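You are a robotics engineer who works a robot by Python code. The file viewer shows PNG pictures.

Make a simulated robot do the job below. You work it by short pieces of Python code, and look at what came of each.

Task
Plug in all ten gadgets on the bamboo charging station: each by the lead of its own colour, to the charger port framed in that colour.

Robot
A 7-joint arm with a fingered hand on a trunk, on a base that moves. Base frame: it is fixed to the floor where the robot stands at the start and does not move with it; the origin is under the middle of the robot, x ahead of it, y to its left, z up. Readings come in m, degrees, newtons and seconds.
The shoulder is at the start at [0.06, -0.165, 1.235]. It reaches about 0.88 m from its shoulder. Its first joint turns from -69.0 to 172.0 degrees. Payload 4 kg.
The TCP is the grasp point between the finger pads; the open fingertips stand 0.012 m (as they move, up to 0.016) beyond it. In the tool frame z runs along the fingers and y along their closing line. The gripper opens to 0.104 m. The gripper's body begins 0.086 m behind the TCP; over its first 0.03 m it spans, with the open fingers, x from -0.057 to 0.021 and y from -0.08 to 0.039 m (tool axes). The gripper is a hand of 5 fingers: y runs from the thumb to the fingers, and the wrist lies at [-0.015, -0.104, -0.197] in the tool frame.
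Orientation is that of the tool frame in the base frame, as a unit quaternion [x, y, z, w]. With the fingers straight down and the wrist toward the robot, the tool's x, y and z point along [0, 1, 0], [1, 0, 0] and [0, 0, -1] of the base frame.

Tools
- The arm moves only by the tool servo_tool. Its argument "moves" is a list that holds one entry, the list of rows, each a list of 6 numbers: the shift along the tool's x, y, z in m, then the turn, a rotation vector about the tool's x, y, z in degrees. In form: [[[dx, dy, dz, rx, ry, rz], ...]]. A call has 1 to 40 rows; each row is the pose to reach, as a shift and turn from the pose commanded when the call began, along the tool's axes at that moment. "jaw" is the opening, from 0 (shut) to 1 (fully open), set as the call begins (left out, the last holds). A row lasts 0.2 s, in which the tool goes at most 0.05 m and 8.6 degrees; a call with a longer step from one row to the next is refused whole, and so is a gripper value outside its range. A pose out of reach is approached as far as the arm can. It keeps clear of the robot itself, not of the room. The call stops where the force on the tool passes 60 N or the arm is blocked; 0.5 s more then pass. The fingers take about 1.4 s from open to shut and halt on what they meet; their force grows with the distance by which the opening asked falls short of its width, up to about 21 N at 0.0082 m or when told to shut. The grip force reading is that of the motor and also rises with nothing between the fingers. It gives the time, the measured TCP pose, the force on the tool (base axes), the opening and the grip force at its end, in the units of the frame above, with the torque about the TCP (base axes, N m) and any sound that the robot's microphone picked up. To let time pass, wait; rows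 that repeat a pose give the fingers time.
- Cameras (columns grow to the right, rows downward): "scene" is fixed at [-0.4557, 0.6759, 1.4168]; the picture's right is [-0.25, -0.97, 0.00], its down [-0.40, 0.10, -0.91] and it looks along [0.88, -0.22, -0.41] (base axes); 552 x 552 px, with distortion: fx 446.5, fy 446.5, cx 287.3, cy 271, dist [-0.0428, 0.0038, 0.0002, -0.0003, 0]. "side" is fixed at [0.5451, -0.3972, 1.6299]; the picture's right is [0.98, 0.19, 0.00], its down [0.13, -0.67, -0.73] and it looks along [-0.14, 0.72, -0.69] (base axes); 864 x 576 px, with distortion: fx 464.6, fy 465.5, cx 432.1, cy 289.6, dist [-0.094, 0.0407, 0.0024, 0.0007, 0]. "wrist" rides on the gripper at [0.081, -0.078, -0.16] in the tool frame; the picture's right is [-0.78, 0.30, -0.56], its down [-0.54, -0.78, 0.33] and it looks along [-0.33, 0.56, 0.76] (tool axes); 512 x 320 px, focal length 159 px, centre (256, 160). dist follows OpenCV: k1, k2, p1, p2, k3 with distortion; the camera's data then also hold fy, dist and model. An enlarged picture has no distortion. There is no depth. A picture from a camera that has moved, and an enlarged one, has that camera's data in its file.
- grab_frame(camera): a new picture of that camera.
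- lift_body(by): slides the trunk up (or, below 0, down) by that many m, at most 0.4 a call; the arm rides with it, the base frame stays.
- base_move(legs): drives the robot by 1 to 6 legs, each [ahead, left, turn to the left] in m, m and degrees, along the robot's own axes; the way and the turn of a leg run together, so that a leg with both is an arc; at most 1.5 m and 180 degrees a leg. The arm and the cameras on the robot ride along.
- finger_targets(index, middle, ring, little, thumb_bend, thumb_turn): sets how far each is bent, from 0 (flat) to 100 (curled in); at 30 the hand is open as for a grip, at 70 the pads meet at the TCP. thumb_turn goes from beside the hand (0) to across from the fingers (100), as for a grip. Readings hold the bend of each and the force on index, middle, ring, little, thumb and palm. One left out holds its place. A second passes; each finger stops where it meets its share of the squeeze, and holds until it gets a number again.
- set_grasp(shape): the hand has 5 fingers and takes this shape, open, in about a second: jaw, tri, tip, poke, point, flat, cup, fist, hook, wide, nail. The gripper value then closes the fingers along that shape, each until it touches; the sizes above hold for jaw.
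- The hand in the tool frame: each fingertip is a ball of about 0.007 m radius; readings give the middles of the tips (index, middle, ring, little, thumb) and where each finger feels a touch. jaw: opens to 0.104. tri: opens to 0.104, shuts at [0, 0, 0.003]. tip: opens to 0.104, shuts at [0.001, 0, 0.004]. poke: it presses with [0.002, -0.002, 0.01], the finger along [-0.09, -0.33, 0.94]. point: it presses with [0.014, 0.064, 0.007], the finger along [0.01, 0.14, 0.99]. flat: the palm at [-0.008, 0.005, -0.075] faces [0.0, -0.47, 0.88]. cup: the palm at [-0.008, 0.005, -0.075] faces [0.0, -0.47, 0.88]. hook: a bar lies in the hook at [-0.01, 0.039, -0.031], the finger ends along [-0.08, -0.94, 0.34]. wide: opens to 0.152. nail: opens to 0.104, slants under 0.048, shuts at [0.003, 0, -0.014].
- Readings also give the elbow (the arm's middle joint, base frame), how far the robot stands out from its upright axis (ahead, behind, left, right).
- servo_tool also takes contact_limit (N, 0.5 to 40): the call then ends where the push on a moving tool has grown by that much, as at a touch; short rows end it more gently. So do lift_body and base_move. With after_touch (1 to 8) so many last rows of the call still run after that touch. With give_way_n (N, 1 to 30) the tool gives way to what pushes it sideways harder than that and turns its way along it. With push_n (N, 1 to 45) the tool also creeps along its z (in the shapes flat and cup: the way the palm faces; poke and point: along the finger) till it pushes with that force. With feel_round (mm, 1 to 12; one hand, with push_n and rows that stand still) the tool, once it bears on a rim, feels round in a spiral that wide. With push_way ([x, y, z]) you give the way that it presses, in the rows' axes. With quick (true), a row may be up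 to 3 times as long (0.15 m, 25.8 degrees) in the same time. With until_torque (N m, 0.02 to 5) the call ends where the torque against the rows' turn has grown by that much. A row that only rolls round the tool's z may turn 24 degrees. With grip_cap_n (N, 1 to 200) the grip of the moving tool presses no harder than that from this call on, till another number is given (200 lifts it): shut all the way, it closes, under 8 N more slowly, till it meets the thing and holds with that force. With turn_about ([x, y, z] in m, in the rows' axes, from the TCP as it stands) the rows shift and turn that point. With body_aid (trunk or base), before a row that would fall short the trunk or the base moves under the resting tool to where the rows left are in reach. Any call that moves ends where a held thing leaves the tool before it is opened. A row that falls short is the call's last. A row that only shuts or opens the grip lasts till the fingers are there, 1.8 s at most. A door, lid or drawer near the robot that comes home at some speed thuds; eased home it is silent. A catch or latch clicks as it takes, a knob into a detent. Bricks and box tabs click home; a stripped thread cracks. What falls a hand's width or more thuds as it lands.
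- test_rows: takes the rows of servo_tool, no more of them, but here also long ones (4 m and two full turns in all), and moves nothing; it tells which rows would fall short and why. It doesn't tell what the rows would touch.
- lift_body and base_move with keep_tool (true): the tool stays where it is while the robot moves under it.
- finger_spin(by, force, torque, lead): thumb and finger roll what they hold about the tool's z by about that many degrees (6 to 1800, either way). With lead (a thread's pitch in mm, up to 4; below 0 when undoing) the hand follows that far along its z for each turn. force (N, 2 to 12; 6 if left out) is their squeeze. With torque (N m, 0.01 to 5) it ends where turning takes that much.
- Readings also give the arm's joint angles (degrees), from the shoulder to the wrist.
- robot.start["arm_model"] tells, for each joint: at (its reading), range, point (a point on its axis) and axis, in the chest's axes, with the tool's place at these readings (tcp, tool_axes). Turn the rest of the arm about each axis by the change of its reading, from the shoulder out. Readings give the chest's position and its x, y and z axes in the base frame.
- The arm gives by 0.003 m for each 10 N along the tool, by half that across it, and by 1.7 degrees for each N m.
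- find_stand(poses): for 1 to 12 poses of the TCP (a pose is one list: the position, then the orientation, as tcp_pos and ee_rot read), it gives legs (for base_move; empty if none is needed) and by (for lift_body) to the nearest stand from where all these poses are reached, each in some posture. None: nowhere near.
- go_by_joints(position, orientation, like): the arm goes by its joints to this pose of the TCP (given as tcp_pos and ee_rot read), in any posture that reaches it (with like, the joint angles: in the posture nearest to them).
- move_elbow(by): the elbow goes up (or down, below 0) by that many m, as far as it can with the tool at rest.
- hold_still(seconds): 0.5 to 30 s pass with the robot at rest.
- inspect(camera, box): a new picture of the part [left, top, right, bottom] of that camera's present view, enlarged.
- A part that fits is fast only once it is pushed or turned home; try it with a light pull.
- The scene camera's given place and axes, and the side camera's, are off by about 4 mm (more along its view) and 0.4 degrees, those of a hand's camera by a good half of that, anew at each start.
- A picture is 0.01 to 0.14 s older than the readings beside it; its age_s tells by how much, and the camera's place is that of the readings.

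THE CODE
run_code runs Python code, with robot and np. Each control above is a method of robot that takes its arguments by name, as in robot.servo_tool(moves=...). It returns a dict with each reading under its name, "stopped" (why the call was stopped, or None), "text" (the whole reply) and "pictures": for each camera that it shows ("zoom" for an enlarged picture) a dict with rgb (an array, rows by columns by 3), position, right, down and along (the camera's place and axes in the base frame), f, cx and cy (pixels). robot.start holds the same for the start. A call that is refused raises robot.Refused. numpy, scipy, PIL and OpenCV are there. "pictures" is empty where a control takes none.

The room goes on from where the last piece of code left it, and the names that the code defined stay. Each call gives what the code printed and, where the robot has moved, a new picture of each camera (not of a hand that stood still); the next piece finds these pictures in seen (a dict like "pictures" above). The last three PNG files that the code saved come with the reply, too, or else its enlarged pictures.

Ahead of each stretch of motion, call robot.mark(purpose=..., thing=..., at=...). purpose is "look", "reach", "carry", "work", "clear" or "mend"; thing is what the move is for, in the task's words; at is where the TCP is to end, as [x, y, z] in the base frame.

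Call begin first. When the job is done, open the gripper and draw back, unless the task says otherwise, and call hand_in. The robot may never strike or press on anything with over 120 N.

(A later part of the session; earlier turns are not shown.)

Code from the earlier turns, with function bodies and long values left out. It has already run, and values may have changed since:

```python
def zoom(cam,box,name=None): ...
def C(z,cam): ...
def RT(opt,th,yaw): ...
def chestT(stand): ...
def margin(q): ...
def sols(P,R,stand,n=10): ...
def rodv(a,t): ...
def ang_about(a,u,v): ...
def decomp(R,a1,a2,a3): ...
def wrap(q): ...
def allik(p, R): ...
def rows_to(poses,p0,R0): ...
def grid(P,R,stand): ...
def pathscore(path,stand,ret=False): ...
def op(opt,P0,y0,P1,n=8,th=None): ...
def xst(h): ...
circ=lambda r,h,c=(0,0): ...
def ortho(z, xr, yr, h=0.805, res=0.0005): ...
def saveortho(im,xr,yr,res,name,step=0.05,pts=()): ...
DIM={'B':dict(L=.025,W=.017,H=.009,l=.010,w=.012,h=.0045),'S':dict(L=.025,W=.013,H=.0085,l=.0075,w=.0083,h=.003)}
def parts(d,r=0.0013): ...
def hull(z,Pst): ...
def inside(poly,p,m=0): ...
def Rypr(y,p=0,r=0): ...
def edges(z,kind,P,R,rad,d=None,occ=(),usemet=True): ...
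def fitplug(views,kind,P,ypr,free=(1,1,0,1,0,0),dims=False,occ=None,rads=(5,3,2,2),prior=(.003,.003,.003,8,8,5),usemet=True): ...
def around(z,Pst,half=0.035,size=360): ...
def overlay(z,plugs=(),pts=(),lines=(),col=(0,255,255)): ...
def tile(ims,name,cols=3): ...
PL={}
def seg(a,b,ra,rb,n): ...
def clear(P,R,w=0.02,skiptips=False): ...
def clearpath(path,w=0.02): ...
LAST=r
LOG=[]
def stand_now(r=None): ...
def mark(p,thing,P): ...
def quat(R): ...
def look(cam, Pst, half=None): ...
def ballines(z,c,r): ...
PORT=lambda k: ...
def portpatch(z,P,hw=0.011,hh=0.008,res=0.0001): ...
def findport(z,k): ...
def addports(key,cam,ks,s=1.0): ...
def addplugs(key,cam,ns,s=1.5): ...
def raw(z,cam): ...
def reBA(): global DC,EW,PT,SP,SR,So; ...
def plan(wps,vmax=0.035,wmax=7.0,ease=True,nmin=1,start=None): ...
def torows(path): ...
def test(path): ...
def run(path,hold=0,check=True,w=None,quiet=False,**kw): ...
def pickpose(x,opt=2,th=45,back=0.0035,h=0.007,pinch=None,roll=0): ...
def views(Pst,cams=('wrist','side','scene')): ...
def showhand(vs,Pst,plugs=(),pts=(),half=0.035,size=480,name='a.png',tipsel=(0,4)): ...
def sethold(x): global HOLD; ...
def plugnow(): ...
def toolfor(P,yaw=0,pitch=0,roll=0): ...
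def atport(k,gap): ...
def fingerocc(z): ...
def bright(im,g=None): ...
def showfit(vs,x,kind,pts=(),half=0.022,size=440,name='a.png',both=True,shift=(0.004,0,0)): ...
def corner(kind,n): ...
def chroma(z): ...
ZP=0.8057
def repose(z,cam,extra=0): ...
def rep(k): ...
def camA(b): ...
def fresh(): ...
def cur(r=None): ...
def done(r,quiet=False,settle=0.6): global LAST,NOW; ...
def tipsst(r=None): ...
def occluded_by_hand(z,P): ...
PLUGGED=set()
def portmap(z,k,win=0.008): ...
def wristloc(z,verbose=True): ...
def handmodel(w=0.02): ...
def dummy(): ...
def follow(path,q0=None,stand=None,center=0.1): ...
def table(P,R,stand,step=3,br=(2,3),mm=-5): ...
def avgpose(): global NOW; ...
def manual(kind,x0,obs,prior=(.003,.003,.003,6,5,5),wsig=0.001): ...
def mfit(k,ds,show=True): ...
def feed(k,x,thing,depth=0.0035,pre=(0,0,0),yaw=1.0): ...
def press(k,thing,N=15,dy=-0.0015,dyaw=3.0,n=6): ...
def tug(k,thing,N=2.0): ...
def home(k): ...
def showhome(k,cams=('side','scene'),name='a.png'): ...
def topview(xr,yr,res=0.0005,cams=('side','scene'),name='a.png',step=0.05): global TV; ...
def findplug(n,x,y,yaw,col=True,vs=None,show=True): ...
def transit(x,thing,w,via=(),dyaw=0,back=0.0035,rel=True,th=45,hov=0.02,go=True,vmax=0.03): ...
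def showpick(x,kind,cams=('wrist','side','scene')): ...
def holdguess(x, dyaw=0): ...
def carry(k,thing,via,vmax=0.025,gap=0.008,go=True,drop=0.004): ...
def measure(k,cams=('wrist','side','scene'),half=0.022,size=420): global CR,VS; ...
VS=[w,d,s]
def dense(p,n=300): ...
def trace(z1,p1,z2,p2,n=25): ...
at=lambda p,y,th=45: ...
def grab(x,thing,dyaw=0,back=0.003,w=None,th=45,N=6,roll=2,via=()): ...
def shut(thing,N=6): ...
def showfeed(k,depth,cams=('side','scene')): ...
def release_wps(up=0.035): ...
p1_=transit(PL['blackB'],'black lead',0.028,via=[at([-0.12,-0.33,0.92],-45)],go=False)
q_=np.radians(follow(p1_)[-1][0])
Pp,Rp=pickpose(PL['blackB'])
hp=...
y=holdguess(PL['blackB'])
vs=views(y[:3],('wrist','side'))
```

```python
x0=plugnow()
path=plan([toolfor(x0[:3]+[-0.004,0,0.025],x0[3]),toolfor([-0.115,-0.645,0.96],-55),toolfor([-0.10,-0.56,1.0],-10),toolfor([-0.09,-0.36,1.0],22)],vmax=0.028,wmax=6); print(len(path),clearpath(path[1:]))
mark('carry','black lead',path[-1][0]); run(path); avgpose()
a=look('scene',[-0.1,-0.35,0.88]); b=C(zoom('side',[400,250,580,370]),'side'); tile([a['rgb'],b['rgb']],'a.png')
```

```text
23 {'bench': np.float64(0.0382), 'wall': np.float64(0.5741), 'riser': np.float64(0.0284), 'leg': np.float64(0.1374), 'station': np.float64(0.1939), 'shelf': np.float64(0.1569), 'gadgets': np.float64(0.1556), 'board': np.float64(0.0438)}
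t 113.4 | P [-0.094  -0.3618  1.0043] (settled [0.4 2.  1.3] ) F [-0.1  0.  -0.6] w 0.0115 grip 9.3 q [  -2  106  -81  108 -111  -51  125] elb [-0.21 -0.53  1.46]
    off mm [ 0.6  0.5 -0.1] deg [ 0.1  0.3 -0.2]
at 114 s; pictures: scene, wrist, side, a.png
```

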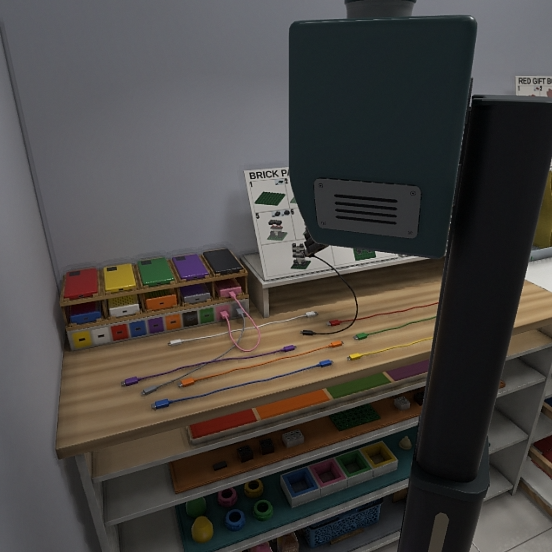

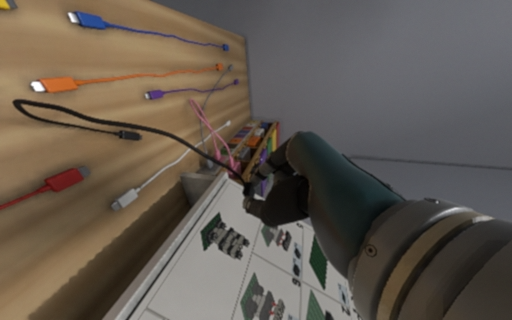

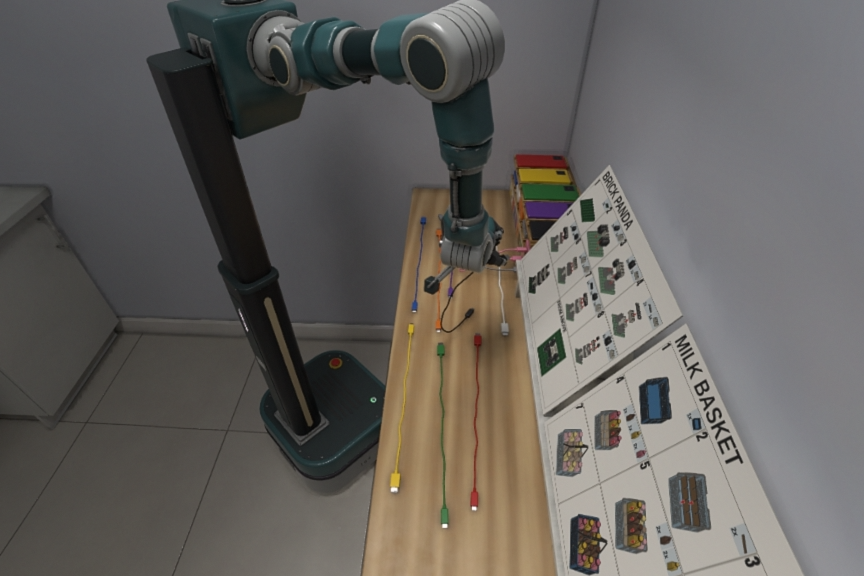

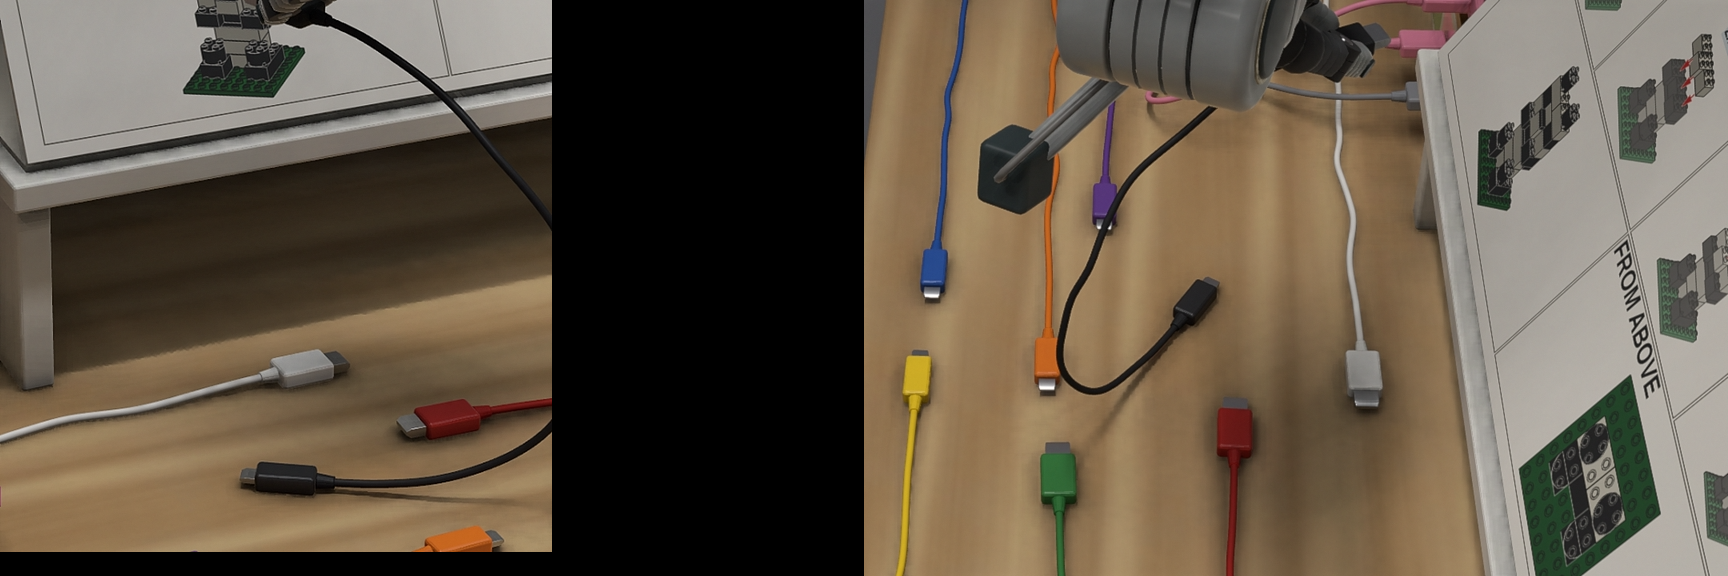

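```python
wps=[toolfor([-0.09,-0.2,0.985],22),toolfor([-0.09,-0.045,0.93],15),toolfor([-0.07,-0.05,0.865],5),toolfor(atport('Cblack',0.022)+[0,0,0.005]),toolfor(atport('Cblack',0.008))]
path=plan(wps,vmax=0.022,wmax=6); print(len(path),clearpath(path))
mark('carry','black lead',path[-1][0]); run(path,hold=1); avgpose(); measure('Cblack')
```

```text
23 {'bench': np.float64(0.0231), 'wall': np.float64(0.2547), 'riser': np.float64(0.088), 'leg': np.float64(0.104), 'station': np.float64(0.0244), 'shelf': np.float64(0.0337), 'gadgets': np.float64(0.0263), 'board': np.float64(0.0881)}
t 119.0 | P [-0.0346 -0.0633  0.833 ] (settled [ 1.5  1.2 -0. ] ) F [-0.4 -0.5  0. ] w 0.0108 grip 8.9 q [ 19  51 -64  84 -38 -29  50] elb [-0.21 -0.43  1.17]
    off mm [-0.4  3.  -2.1] deg [0.1 0.3 0.2]
   expected [-0.0304 -0.0636  0.8286  0.2198  0.3478  0.0689] port [-0.     -0.0659  0.8307] offsets [0, 414, 828] grip 8.9
at 119 s; pictures: scene, wrist, side, a.png
```

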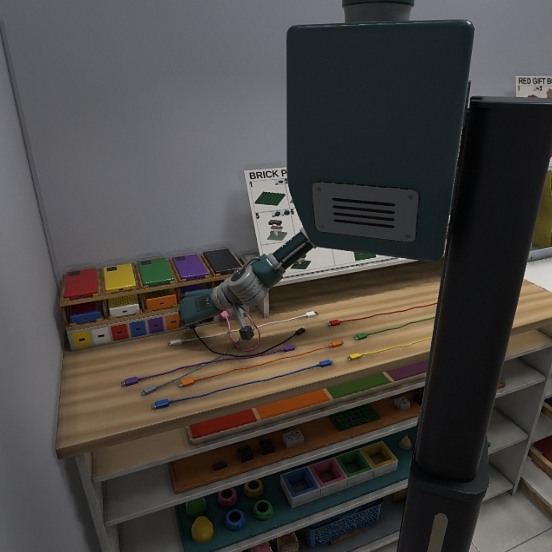

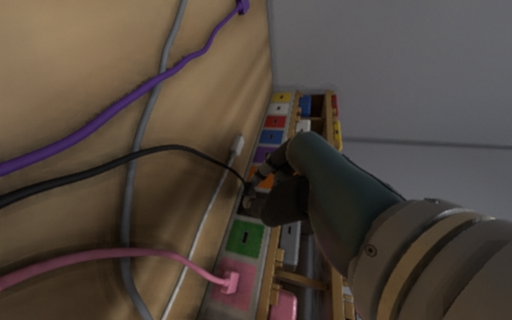

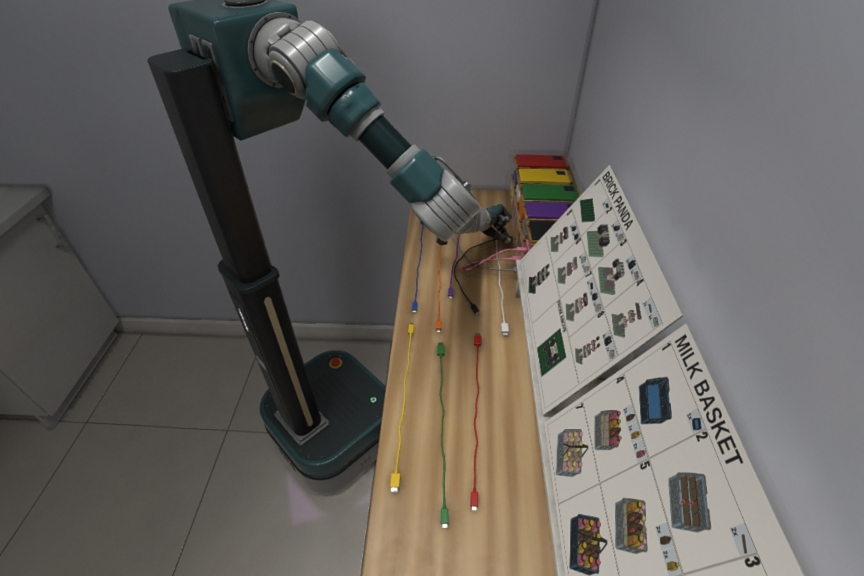

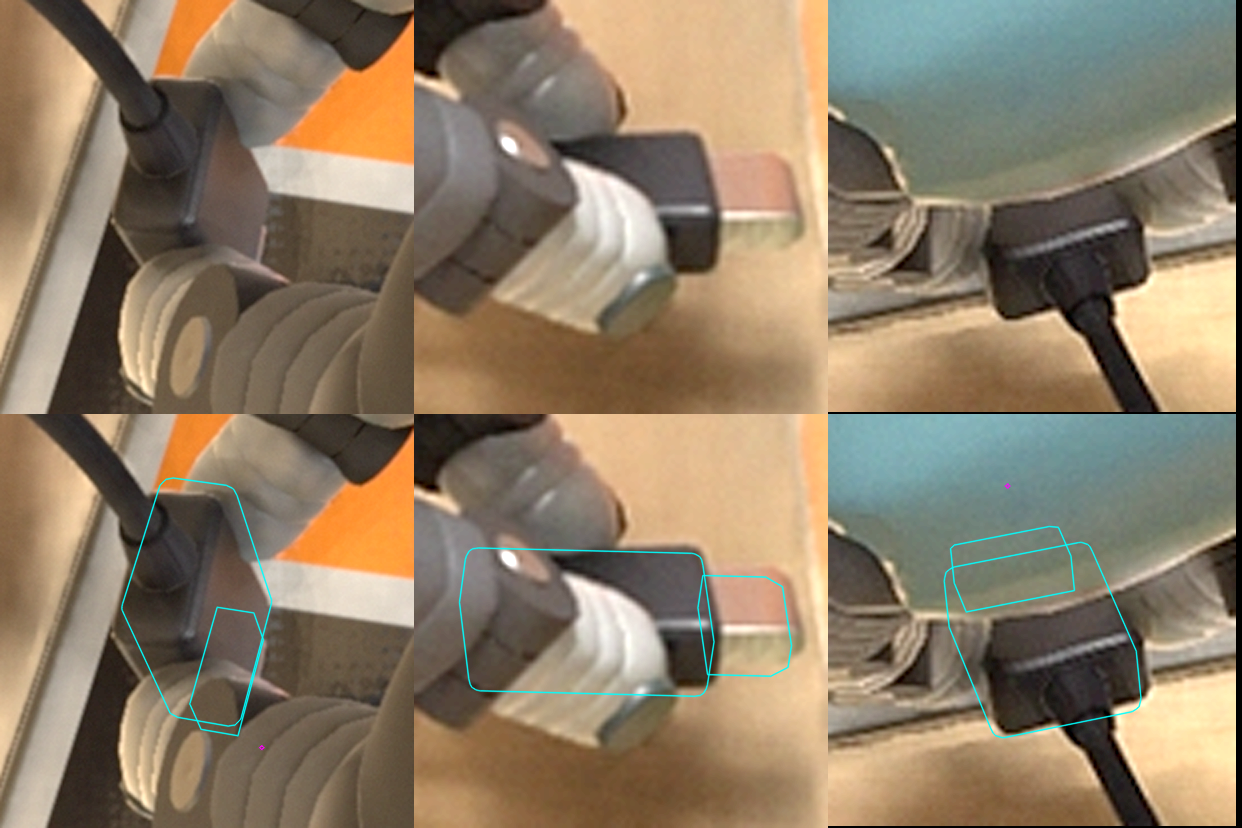

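```python
xm=mfit('Cblack',[dict(rtr=(193,228),rtl=(219,87),rbr=(116,220),ftl=(267,200)),dict(ftl=(284,138),ftr=(299,212),fbr=(296,267),mtl=(374,160),mtr=(385,212)),dict(rtl=(164,258),rtr=(308,220),rbr=(316,278),rbl=(173,314))],show=False)
tip,F=feed('Cblack',xm,'black lead'); showfeed('Cblack',0.002)
```

```text
res [-0.7 -0.9  0.4  0.8  1.  -0.1 -0.3 -0.1  1.2 -2.   0.8 -0.7 -0.   0.3 -0.4  0.4 -0.7  0.9  0.7  0.  -0.7  0.5  0.   0.3  1.2  0.5] wrist shift [-0.1 -1.5 -1.2]
   fit [-0.03   -0.0641  0.8299  0.5319 -1.7578 -3.7893] tip vs port [-8.9  2.  -0.1]
   feed: F [-2.8  0.  -0.2]
   tip vs port mm [2.7 0.4 1. ] (home at 8.5) ypr [ 1.2 -0.  -0.1] ff 17.7 17.6 tq [-0.02  0.02  0.  ]
at 121 s; pictures: scene, wrist, side, a.png
```

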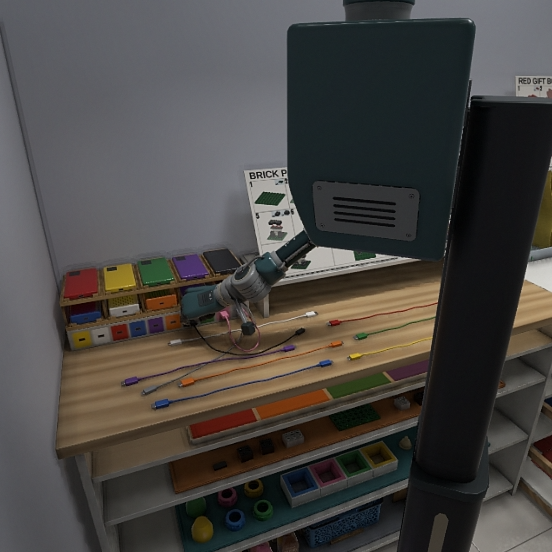

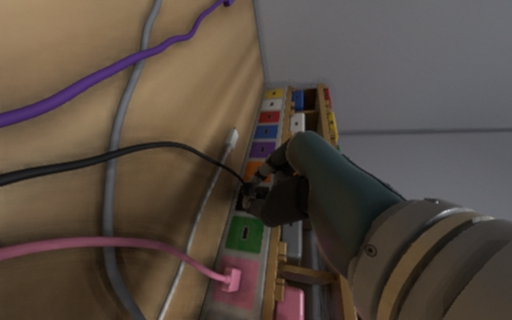

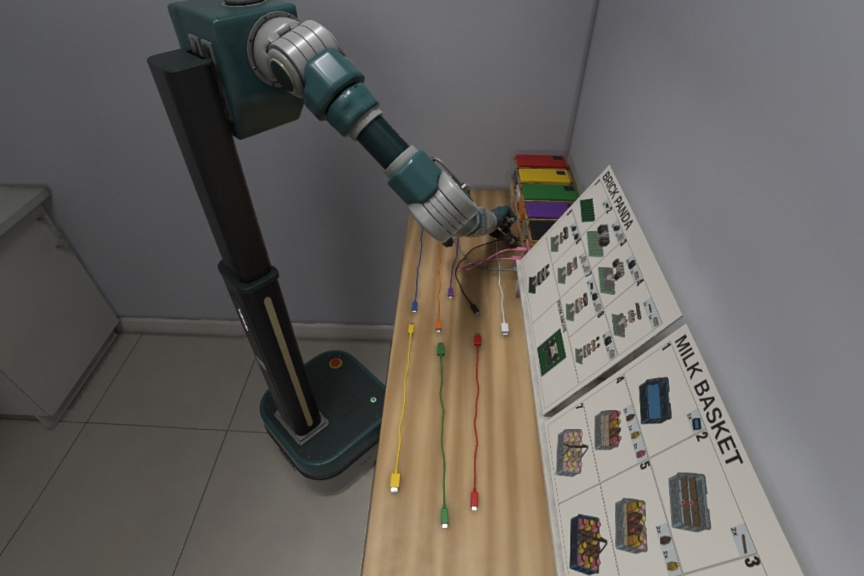

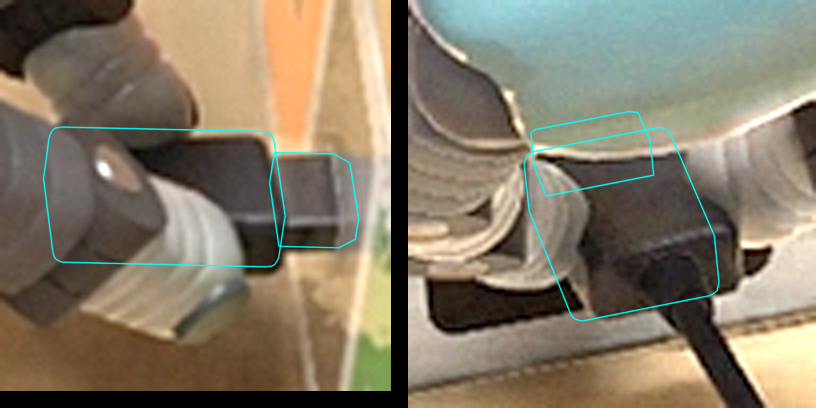

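```python
if press('Cblack','black lead',dy=0.0005,dyaw=1.0,n=7): tug('Cblack','black lead')
showhome('Cblack',name='b.png'); topview((-0.33,-0.02),(-0.52,0.15),0.0006,cams=('side','scene'))
```

```text
mean force: [-10.75, -4.09, 2.63] / heard: snap
   press: F [-13.   -0.9   3.3]
   tip vs port mm [11.3  0.4  1.1] (home at 8.5) ypr [2.1 0.3 0.2] ff 21.5 22.1 tq [-0.03  0.02 -0.04]
    mean force: [0.07, -0.45, 0.44]
   tug: F [ 4.1 -0.2 -1.7]
   tip vs port mm [ 8.1 -1.   1.3] (home at 8.5) ypr [ 1.6 -0.4  0.1] ff 19.0 19.4 tq [ 0.    0.02 -0.02]
at 125 s; pictures: scene, wrist, side, b.png, a.png
```

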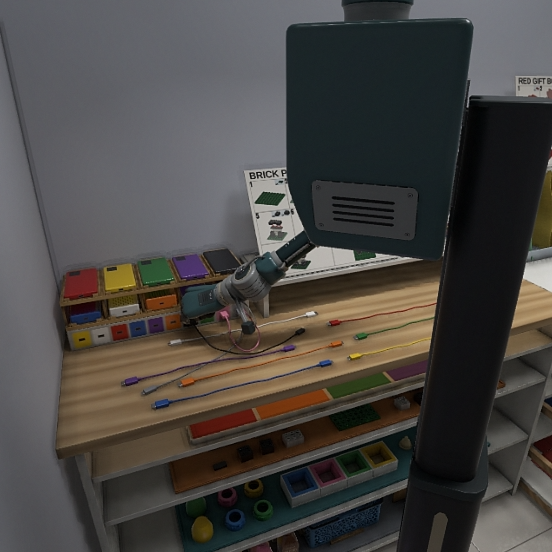

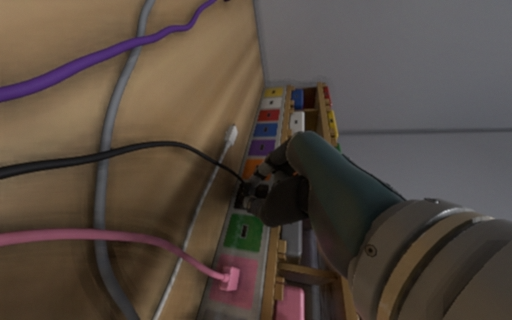

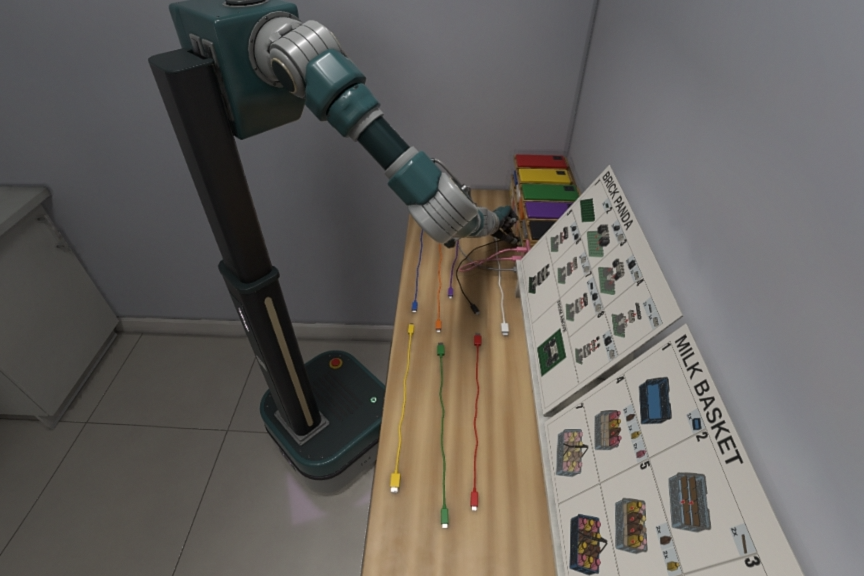

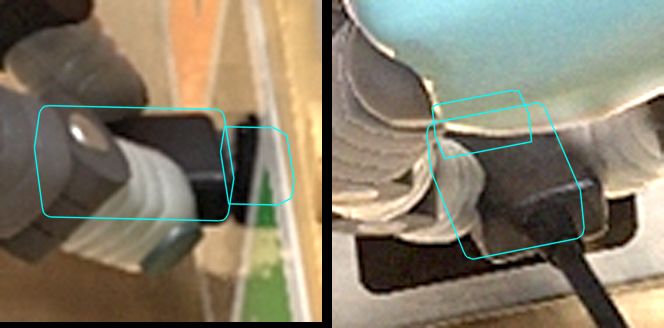

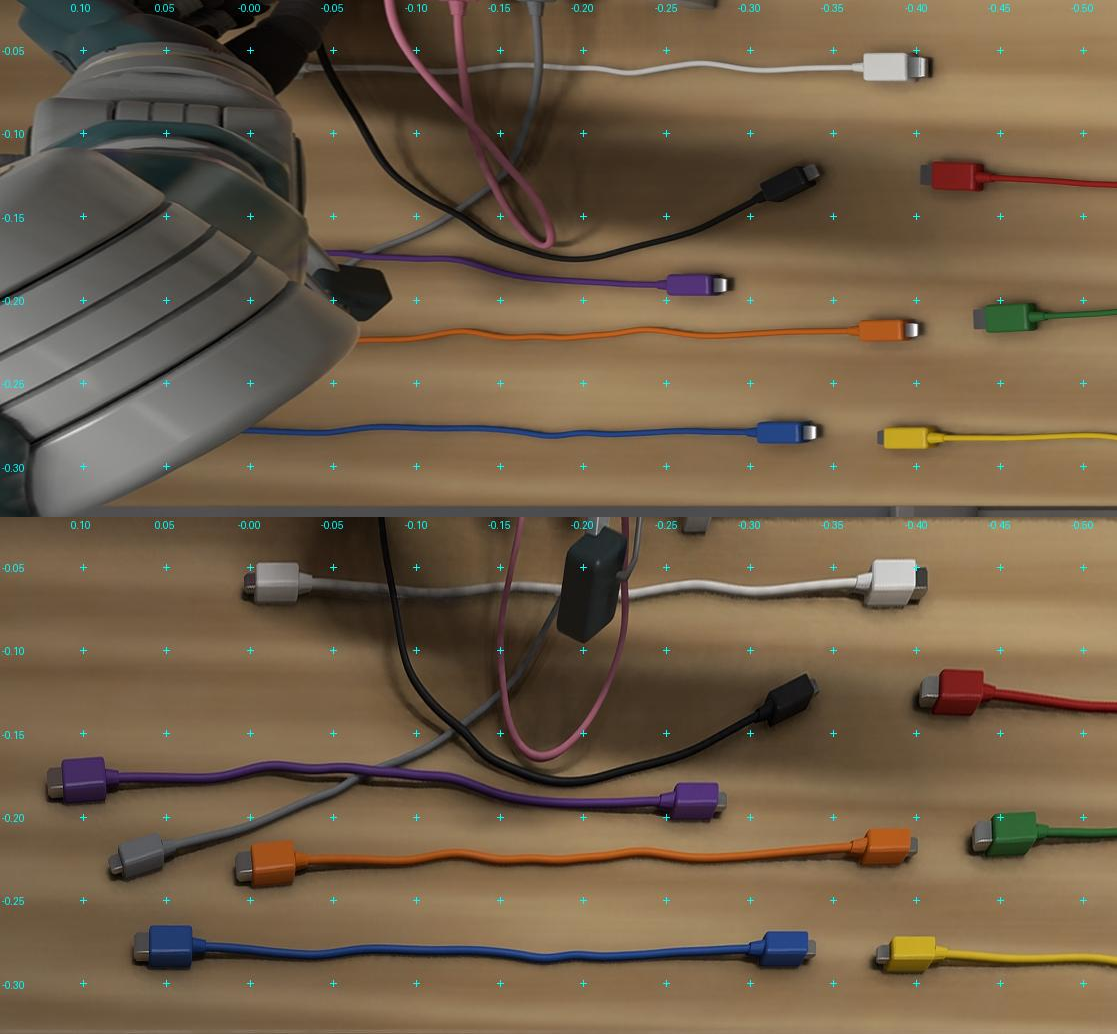

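```python
PLUGGED.add('Cblack'); PL['greenB'][2]=ZP
for dy in (0,-10):
    transit(PL['greenB'],'green lead',0.028,via=[at([-0.17,-0.2,0.92],30),at([-0.2,-0.38,0.9],65)],dyaw=dy,go=False)
dummy()
```

```text
23 {'bench': 0.0118, 'wall': 0.2726, 'riser': 0.0336, 'leg': 0.1344, 'station': 0.0378, 'shelf': 0.0355, 'gadgets': 0.0385, 'board': 0.0416}
every row is in reach
(array([ 16.,  51., -59.,  81., -49., -22.,  61.]), True, array([-0.21, -0.44,  1.17]))
(array([ 17.,  59., -64.,  98., -37., -31.,  51.]), True, array([-0.2 , -0.46,  1.21]))
(array([  8.,  72., -64., 112., -50., -27.,  56.]), True, array([-0.2 , -0.51,  1.27]))
(array([ -5.,  85., -64., 116., -89., -26.,  84.]), True, array([-0.2 , -0.54,  1.34]))
(array([  -9.,   91.,  -70.,  106., -134.,  -38.,  118.]), True, array([-0.2 , -0.54,  1.38]))
(array([ -13.,   91.,  -72.,   90., -158.,  -54.,  127.]), True, array([-0.2 , -0.55,  1.37]))
(array([  14.,   82., -103.,   67., -164.,  -71.,  124.]), np.False_, array([-0.2 , -0.54,  1.32]))
(array([  33.,   69., -136.,   54., -163.,  -76.,  115.]), True, array([-0.18, -0.49,  1.27]))
23 {'bench': 0.0118, 'wall': 0.2726, 'riser': 0.0528, 'leg': 0.1337, 'station': 0.0373, 'shelf': 0.035, 'gadgets': 0.038, 'board': 0.0634}
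every row is in reach
(array([ 16.,  51., -59.,  81., -49., -22.,  61.]), True, array([-0.21, -0.44,  1.17]))
(array([ 17.,  59., -64.,  98., -37., -31.,  51.]), True, array([-0.2 , -0.46,  1.21]))
(array([  8.,  71., -64., 112., -49., -27.,  55.]), True, array([-0.2 , -0.51,  1.26]))
(array([ -4.,  84., -64., 116., -86., -26.,  82.]), True, array([-0.2 , -0.54,  1.33]))
(array([  -8.,   91.,  -70.,  107., -132.,  -36.,  117.]), True, array([-0.2 , -0.54,  1.37]))
(array([ -13.,   91.,  -72.,   92., -156.,  -53.,  126.]), True, array([-0.2 , -0.55,  1.37]))
(array([  -3.,   83.,  -87.,   70., -164.,  -69.,  124.]), np.False_, array([-0.2 , -0.55,  1.33]))
(array([  18.,   73., -117.,   57., -163.,  -74.,  119.]), True, array([-0.19, -0.51,  1.27]))
at 125 s; pictures: scene, wrist, side, a.png
```

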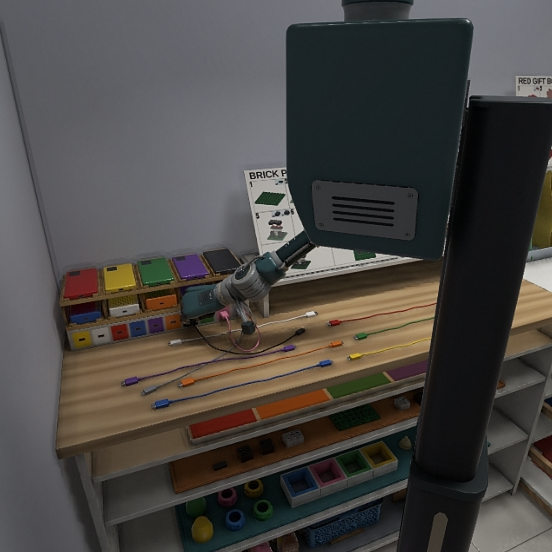

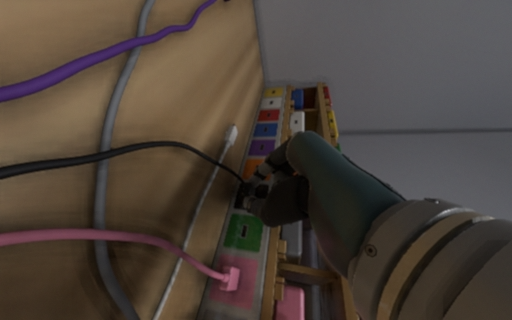

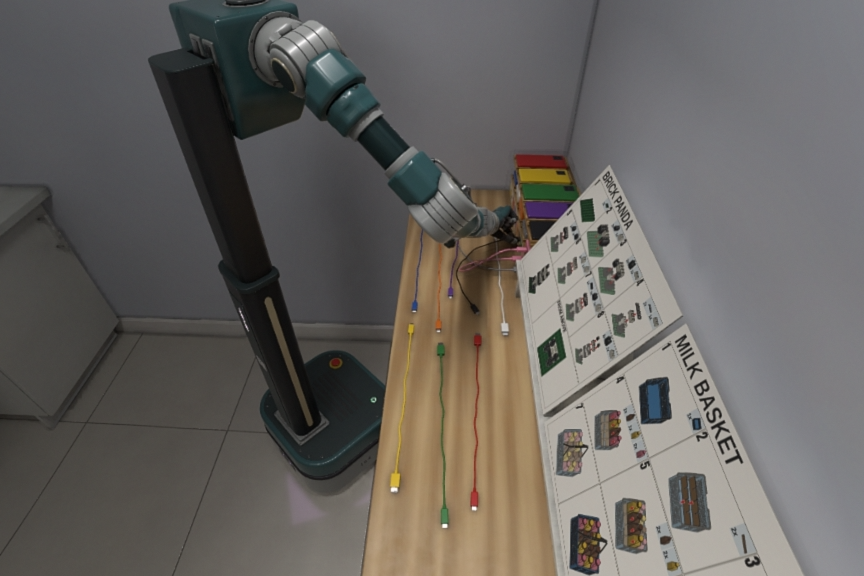

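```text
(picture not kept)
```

```python
transit(PL['greenB'],'green lead',0.028,via=[at([-0.17,-0.2,0.92],30),at([-0.2,-0.38,0.9],65)],dyaw=-4)
grab(PL['greenB'],'green lead',dyaw=-4,roll=2); showpick(PL['greenB'],'B',('wrist','scene')); showhome('Cblack',name='b.png')
```

```text
23 {'bench': 0.0118, 'wall': 0.2726, 'riser': 0.0407, 'leg': 0.1337, 'station': 0.0373, 'shelf': 0.035, 'gadgets': 0.038, 'board': 0.05}
t 132.3 | P [-0.2153 -0.4656  0.8252] (settled [-0.4  0.4 -0.1] ) F [-0.3  0.   0.2] w 0.0278 grip 0.0 q [-37  49  12  56 -68  92 -28] elb [-0.34 -0.58  1.2 ]
    off mm [-3.9  0.4  1.1] deg [0.3 0.1 0.1]
near: [ 0.2 -1.   1.3] F [ 0.  -0.5  1.2]
    mean force: [0.26, -1.08, 3.21]
down: [ 1.  -1.5  0.4] F [-0.8 -1.4  4.3] tips z [0.8084 0.8098] ff [0.0, 0.1, 0.0, 0.0, 4.5, 0.1]
at 135 s; pictures: scene, wrist, side, a.png, b.png
```

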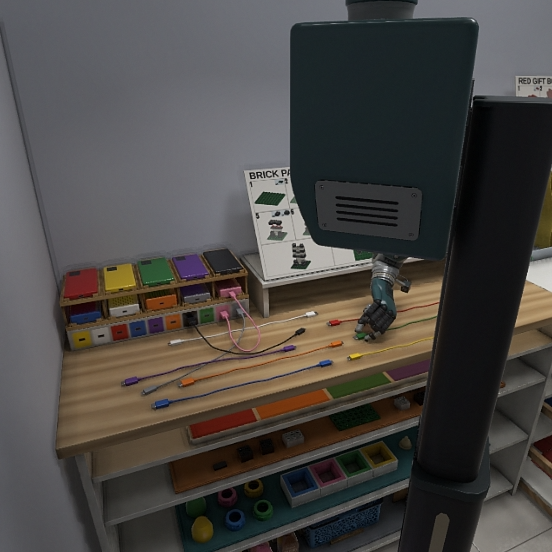

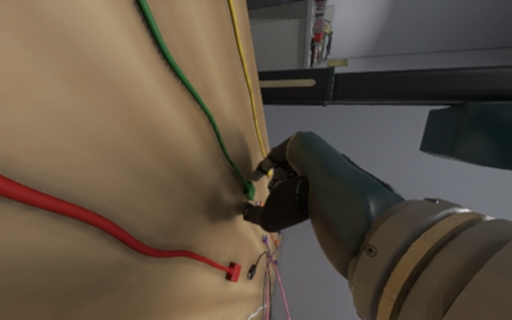

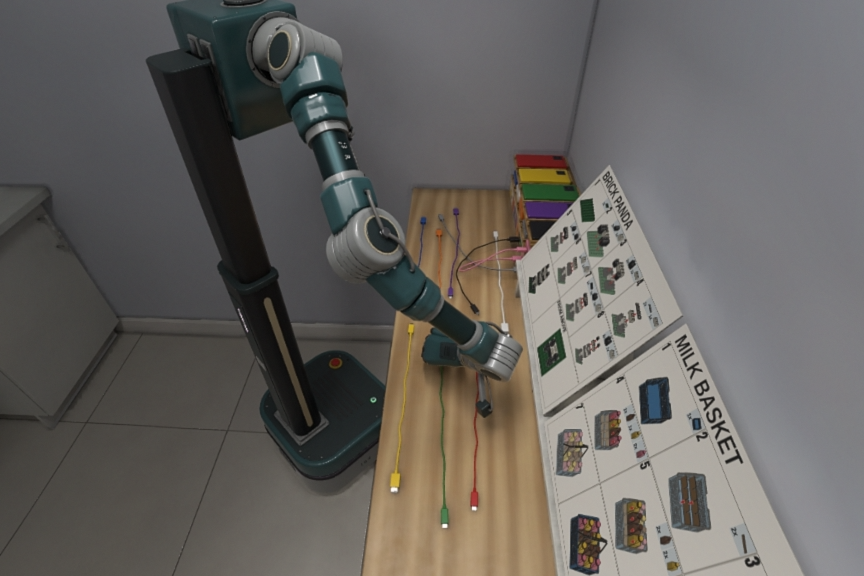

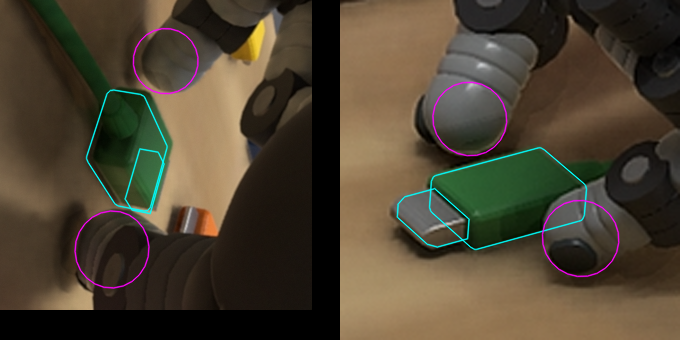

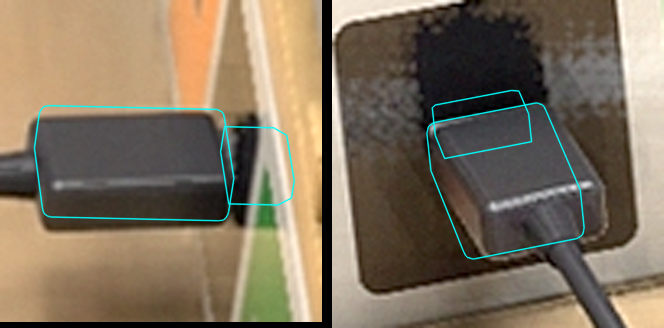

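```python
def carry(k,thing,via,vmax=0.025,gap=0.008,go=True,drop=0.004,lift=0.02,zoff=0.003):
    x0=plugnow(); wps=[toolfor(x0[:3]+[0,0,lift],x0[3])]+[toolfor(p,y) for p,y in via]+[toolfor(atport(k,0.022)+[0,0,drop]),toolfor(atport(k,gap))]
    wps=[(P+[0,0,zoff],R) for P,R in wps]
    path=plan(wps,vmax=vmax,wmax=6.5); c=clearpath(path[1:])
    print(len(path),{a:float(v) for a,v in c.items() if v<0.03},'home clear',round(min(clear(*toolfor(home(k)[:3]+[0.002,0,0],3),0.012).values()),4))
    if not go:
        print(test(path))
        for o in follow(path,center=0.02)[::-3][::-1]: print(o)
        return path
    assert min(c.values())>0.004
    mark('carry',thing,path[-1][0]); run(path,hold=1); avgpose()
shut('green lead'); y=holdguess(PL['greenB'],1); assert min(LAST['finger forces'][0],LAST['finger forces'][4])>12
carry('Cgreen','green lead',[([-0.16,-0.36,0.88],75),([-0.135,-0.22,0.92],45),([-0.095,-0.115,0.885],10)],vmax=0.022,drop=0.008); measure('Cgreen')
```

```text
mean force: [-0.99, -0.64, 5.43]
shut: grip 20.9 ff [25.5, 0.0, 0.0, 0.1, 19.3, 0.0] tips z [0.8081 0.8101] apart 0.0259 F [-1.6  0.   5.7]
25 {'bench': 0.0273, 'station': 0.0252, 'gadgets': 0.0264} home clear 0.0065
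t 142.1 | P [-0.032  -0.1087  0.8391] (settled [-0.6  0.9  0.5] ) F [-1.  -0.6 -0.6] w 0.0097 grip 9.4 q [ -10   14    9   88 -146   24  101] elb [-0.42 -0.4   1.06]
    off mm [3.2 1.3 0.1] deg [ 0.1 -0.2 -0.3]
   expected [-0.0256 -0.1091  0.8335 -0.3277 -0.1656  0.0612] port [ 0.     -0.1099  0.8307] offsets [0, 429, 858] grip 9.4
at 142 s; pictures: scene, wrist, side, a.png
```

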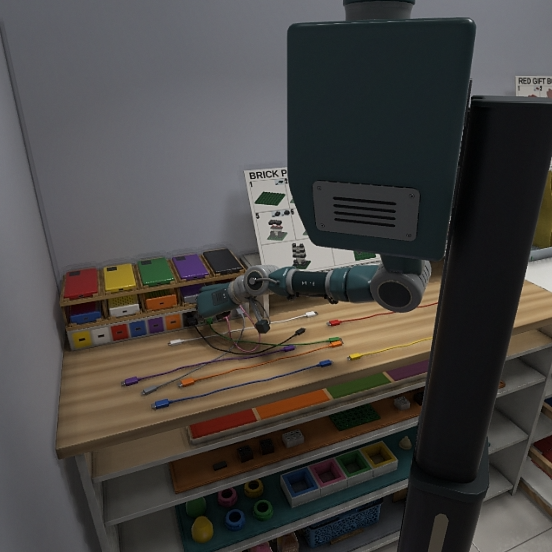

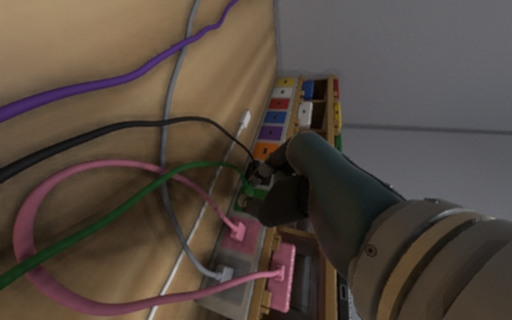

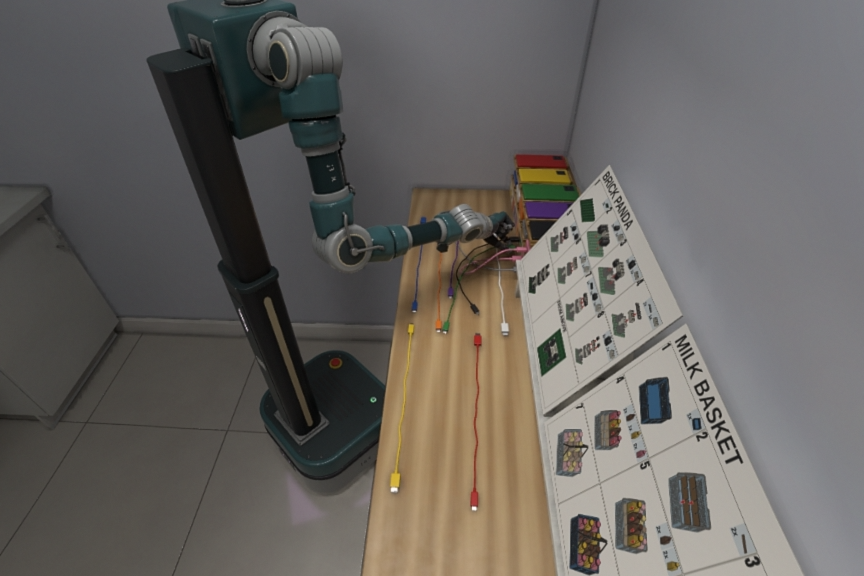

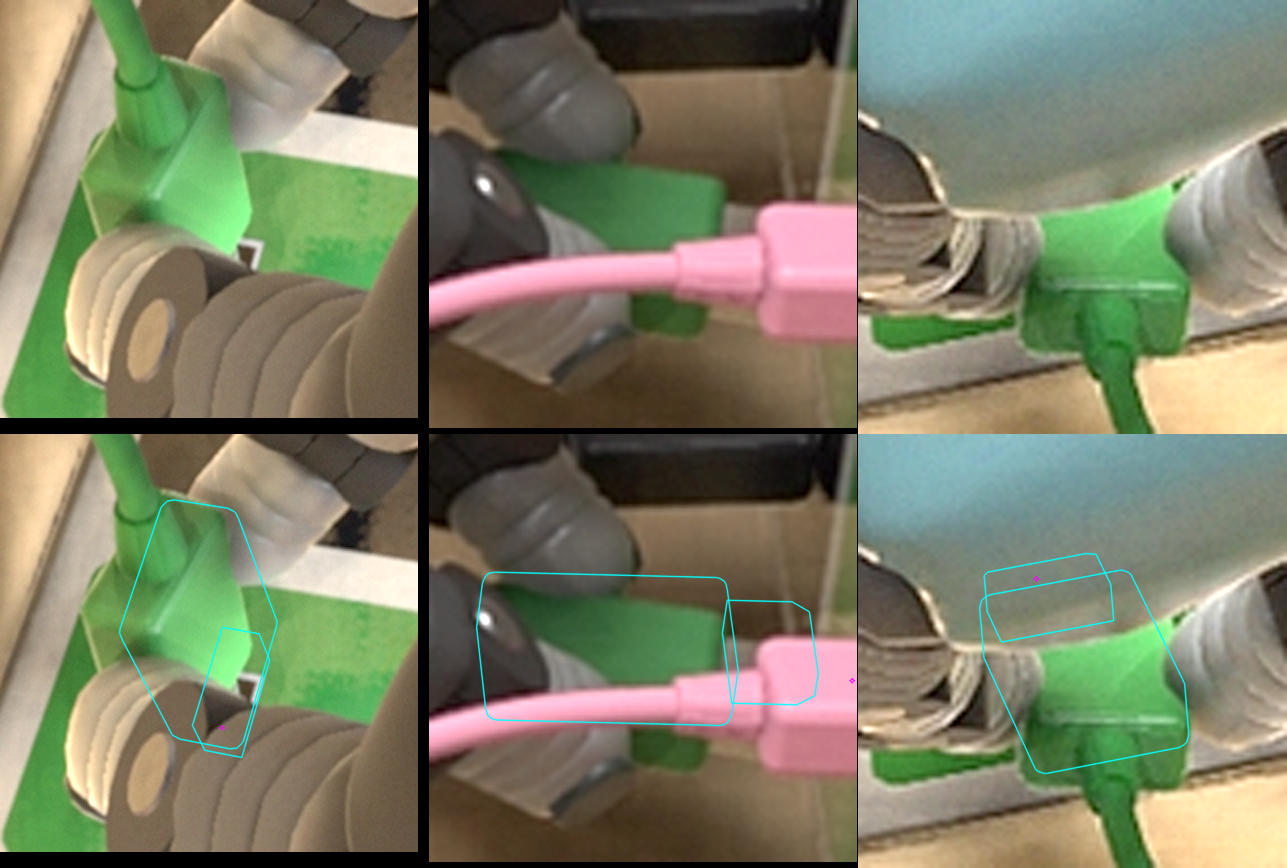

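```python
for l in LOG[-4:]: print(l['time'],l['fingertips'][0],l['fingertips'][4],l['bend'],l['finger forces'],l.get('touch'))
for l in LOG:
    if 8<l['grasp_force']<11 and l['finger forces'][0]>3: print('carry',l['time'],l['fingertips'][0],l['fingertips'][4],l['bend'])
def mfit(k,ds,show=True,prior=(.003,.003,.003,8,6,7)):
    kind='B' if k[0]=='C' else 'S'; x=manual(kind,plugnow(),[(z,d) for z,d in zip(CR,ds) if d],prior=prior); d=DIM[kind]
    print('   fit',x,'tip vs port',((x[:3]+Rypr(*x[3:])[:,0]*(d['L']/2+d['l'])-PORT(k))*1000).round(1))
    if show: showfit(VS,x,kind,[PORT(k)],both=False,size=320)
    return x
xm=mfit('Cgreen',[dict(rtr=(152,197),rtl=(221,77),rbr=(84,180),ftl=(249,207)),dict(ftl=(292,183),fbr=(274,333)),dict(rtl=(171,283),rtr=(326,285),rbr=(324,351),rbl=(169,349))])
```

```text
133.4 [0.0001, 0.0208, 0.0049] [-0.0014, -0.0227, 0.0035] [59.0, 93.0, 95.0, 96.0, 59.0, 100.0] [0.0, 0.0, 0.0, 0.0, 1.5, 0.0] [None, None, None, None, [0.0036, -0.0254, 0.0123]]
134.6 [0.0001, 0.0208, 0.0049] [-0.0015, -0.0217, 0.0026] [59.0, 93.0, 95.0, 96.0, 60.0, 100.0] [0.0, 0.1, 0.0, 0.0, 4.5, 0.1] [None, None, None, None, [0.0023, -0.025, 0.0118]]
136.4 [0.0003, 0.0128, 0.0045] [-0.001, -0.0129, 0.0016] [64.0, 98.0, 100.0, 100.0, 65.0, 100.0] [25.5, 0.0, 0.0, 0.1, 19.3, 0.0] [[0.0012, 0.0108, 0.0054], None, None, None, [-0.001, -0.0085, 0.0031]]
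142.1 [0.0012, 0.0125, 0.0042] [0.0039, -0.0152, 0.0025] [65.0, 100.0, 100.0, 100.0, 65.0, 100.0] [9.5, 0.0, 0.0, 0.0, 9.5, 0.0] [[0.0022, 0.0082, 0.0039], None, None, None, [0.0044, -0.01, 0.0042]]
carry 23.5 [0.0011, 0.0109, 0.0052] [0.0002, -0.0147, 0.0029] [65.0, 100.0, 100.0, 100.0, 65.0, 100.0]
carry 42.9 [-0.0001, 0.0136, 0.0051] [-0.0003, -0.0159, 0.0035] [62.0, 93.0, 95.0, 96.0, 65.0, 100.0]
carry 46.9 [0.0008, 0.0121, 0.004] [-0.0001, -0.014, 0.0023] [65.0, 100.0, 100.0, 100.0, 65.0, 100.0]
carry 62.5 [0.0012, 0.0118, 0.0027] [-0.0003, -0.0118, 0.0023] [68.0, 100.0, 100.0, 100.0, 64.0, 100.0]
carry 91.4 [0.0015, 0.0111, 0.0043] [-0.0005, -0.0106, 0.0028] [66.0, 100.0, 100.0, 100.0, 67.0, 100.0]
carry 93.6 [0.0029, 0.0099, 0.0052] [-0.0005, -0.0106, 0.0028] [66.0, 100.0, 100.0, 100.0, 68.0, 100.0]
carry 113.4 [0.0012, 0.0122, 0.0039] [-0.0012, -0.0134, 0.0029] [66.0, 100.0, 100.0, 100.0, 66.0, 100.0]
carry 119.0 [0.001, 0.0134, 0.0039] [-0.0027, -0.0134, 0.0033] [65.0, 100.0, 100.0, 100.0, 66.0, 100.0]
carry 142.1 [0.0012, 0.0125, 0.0042] [0.0039, -0.0152, 0.0025] [65.0, 100.0, 100.0, 100.0, 65.0, 100.0]
   res [ 0.4  0.5 -0.2  0.3  0.9 -1.5 -1.   0.6  0.7 -1.1  0.  -0.2  1.6  1.  -0.2  0.  -1.2 -0.5  0.7  0.6] wrist shift [-0.2 -0.3 -0. ]
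   fit [-0.0264 -0.1099  0.8306 -7.2868  2.291   8.2255] tip vs port [-5.5 -2.7 -0.9]
at 142 s; pictures: a.png
```

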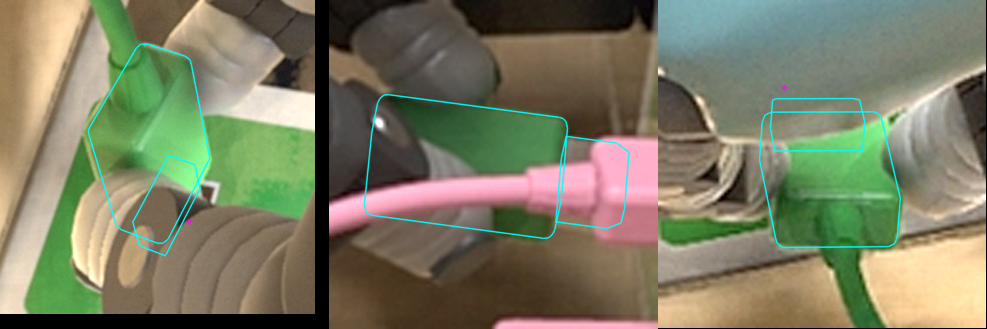

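```python
sethold(xm); print({k:round(float(v),4) for k,v in clear(*toolfor(home('Cgreen')[:3]+[0.002,0,0],0),0.012).items() if v<0.03})
tip,F=feed('Cgreen',xm,'green lead',yaw=0); print(LAST['fingertips'][4]); showfeed('Cgreen',0.002)
```

```text
{'bench': 0.0249, 'station': 0.0051, 'shelf': 0.0237, 'gadgets': 0.0081}
    stopped in row 11: the force on the tool changed by as much as was asked; the commanded pose now lies on the r
   feed: F [-2.2 -1.1 -0.8]
   tip vs port mm [-1.3  1.1 -2.6] (home at 8.5) ypr [ 0.2  0.6 -0.1] ff 16.0 16.3 tq [-0.   -0.02 -0.05]
[0.0002, -0.014, 0.003]
at 145 s; pictures: scene, wrist, side, a.png
```

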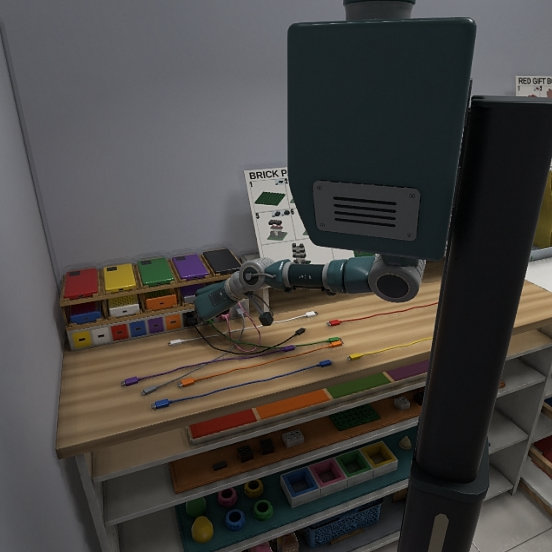

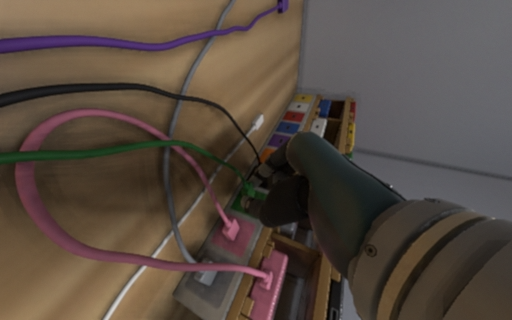

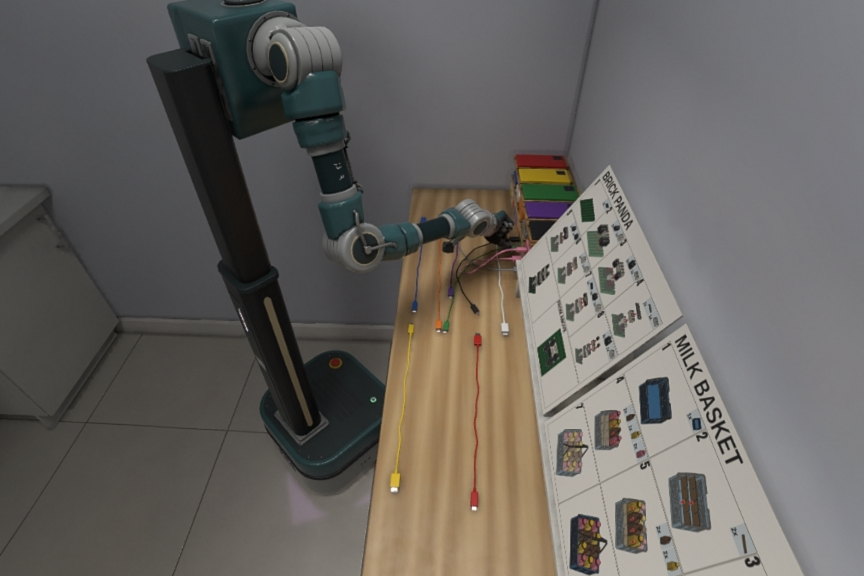

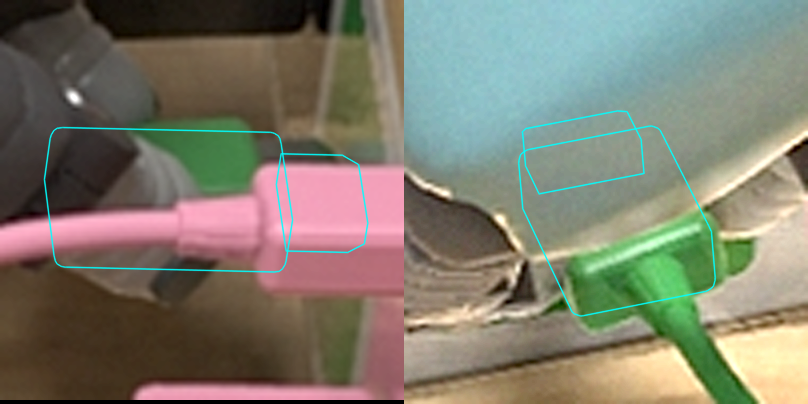

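```python
measure('Cgreen')
```

```text
expected [-0.0225 -0.1089  0.8283  0.2227  0.6296 -0.1389] port [ 0.     -0.1099  0.8307] offsets [0, 429, 858] grip 16.6
at 145 s; pictures: a.png
```

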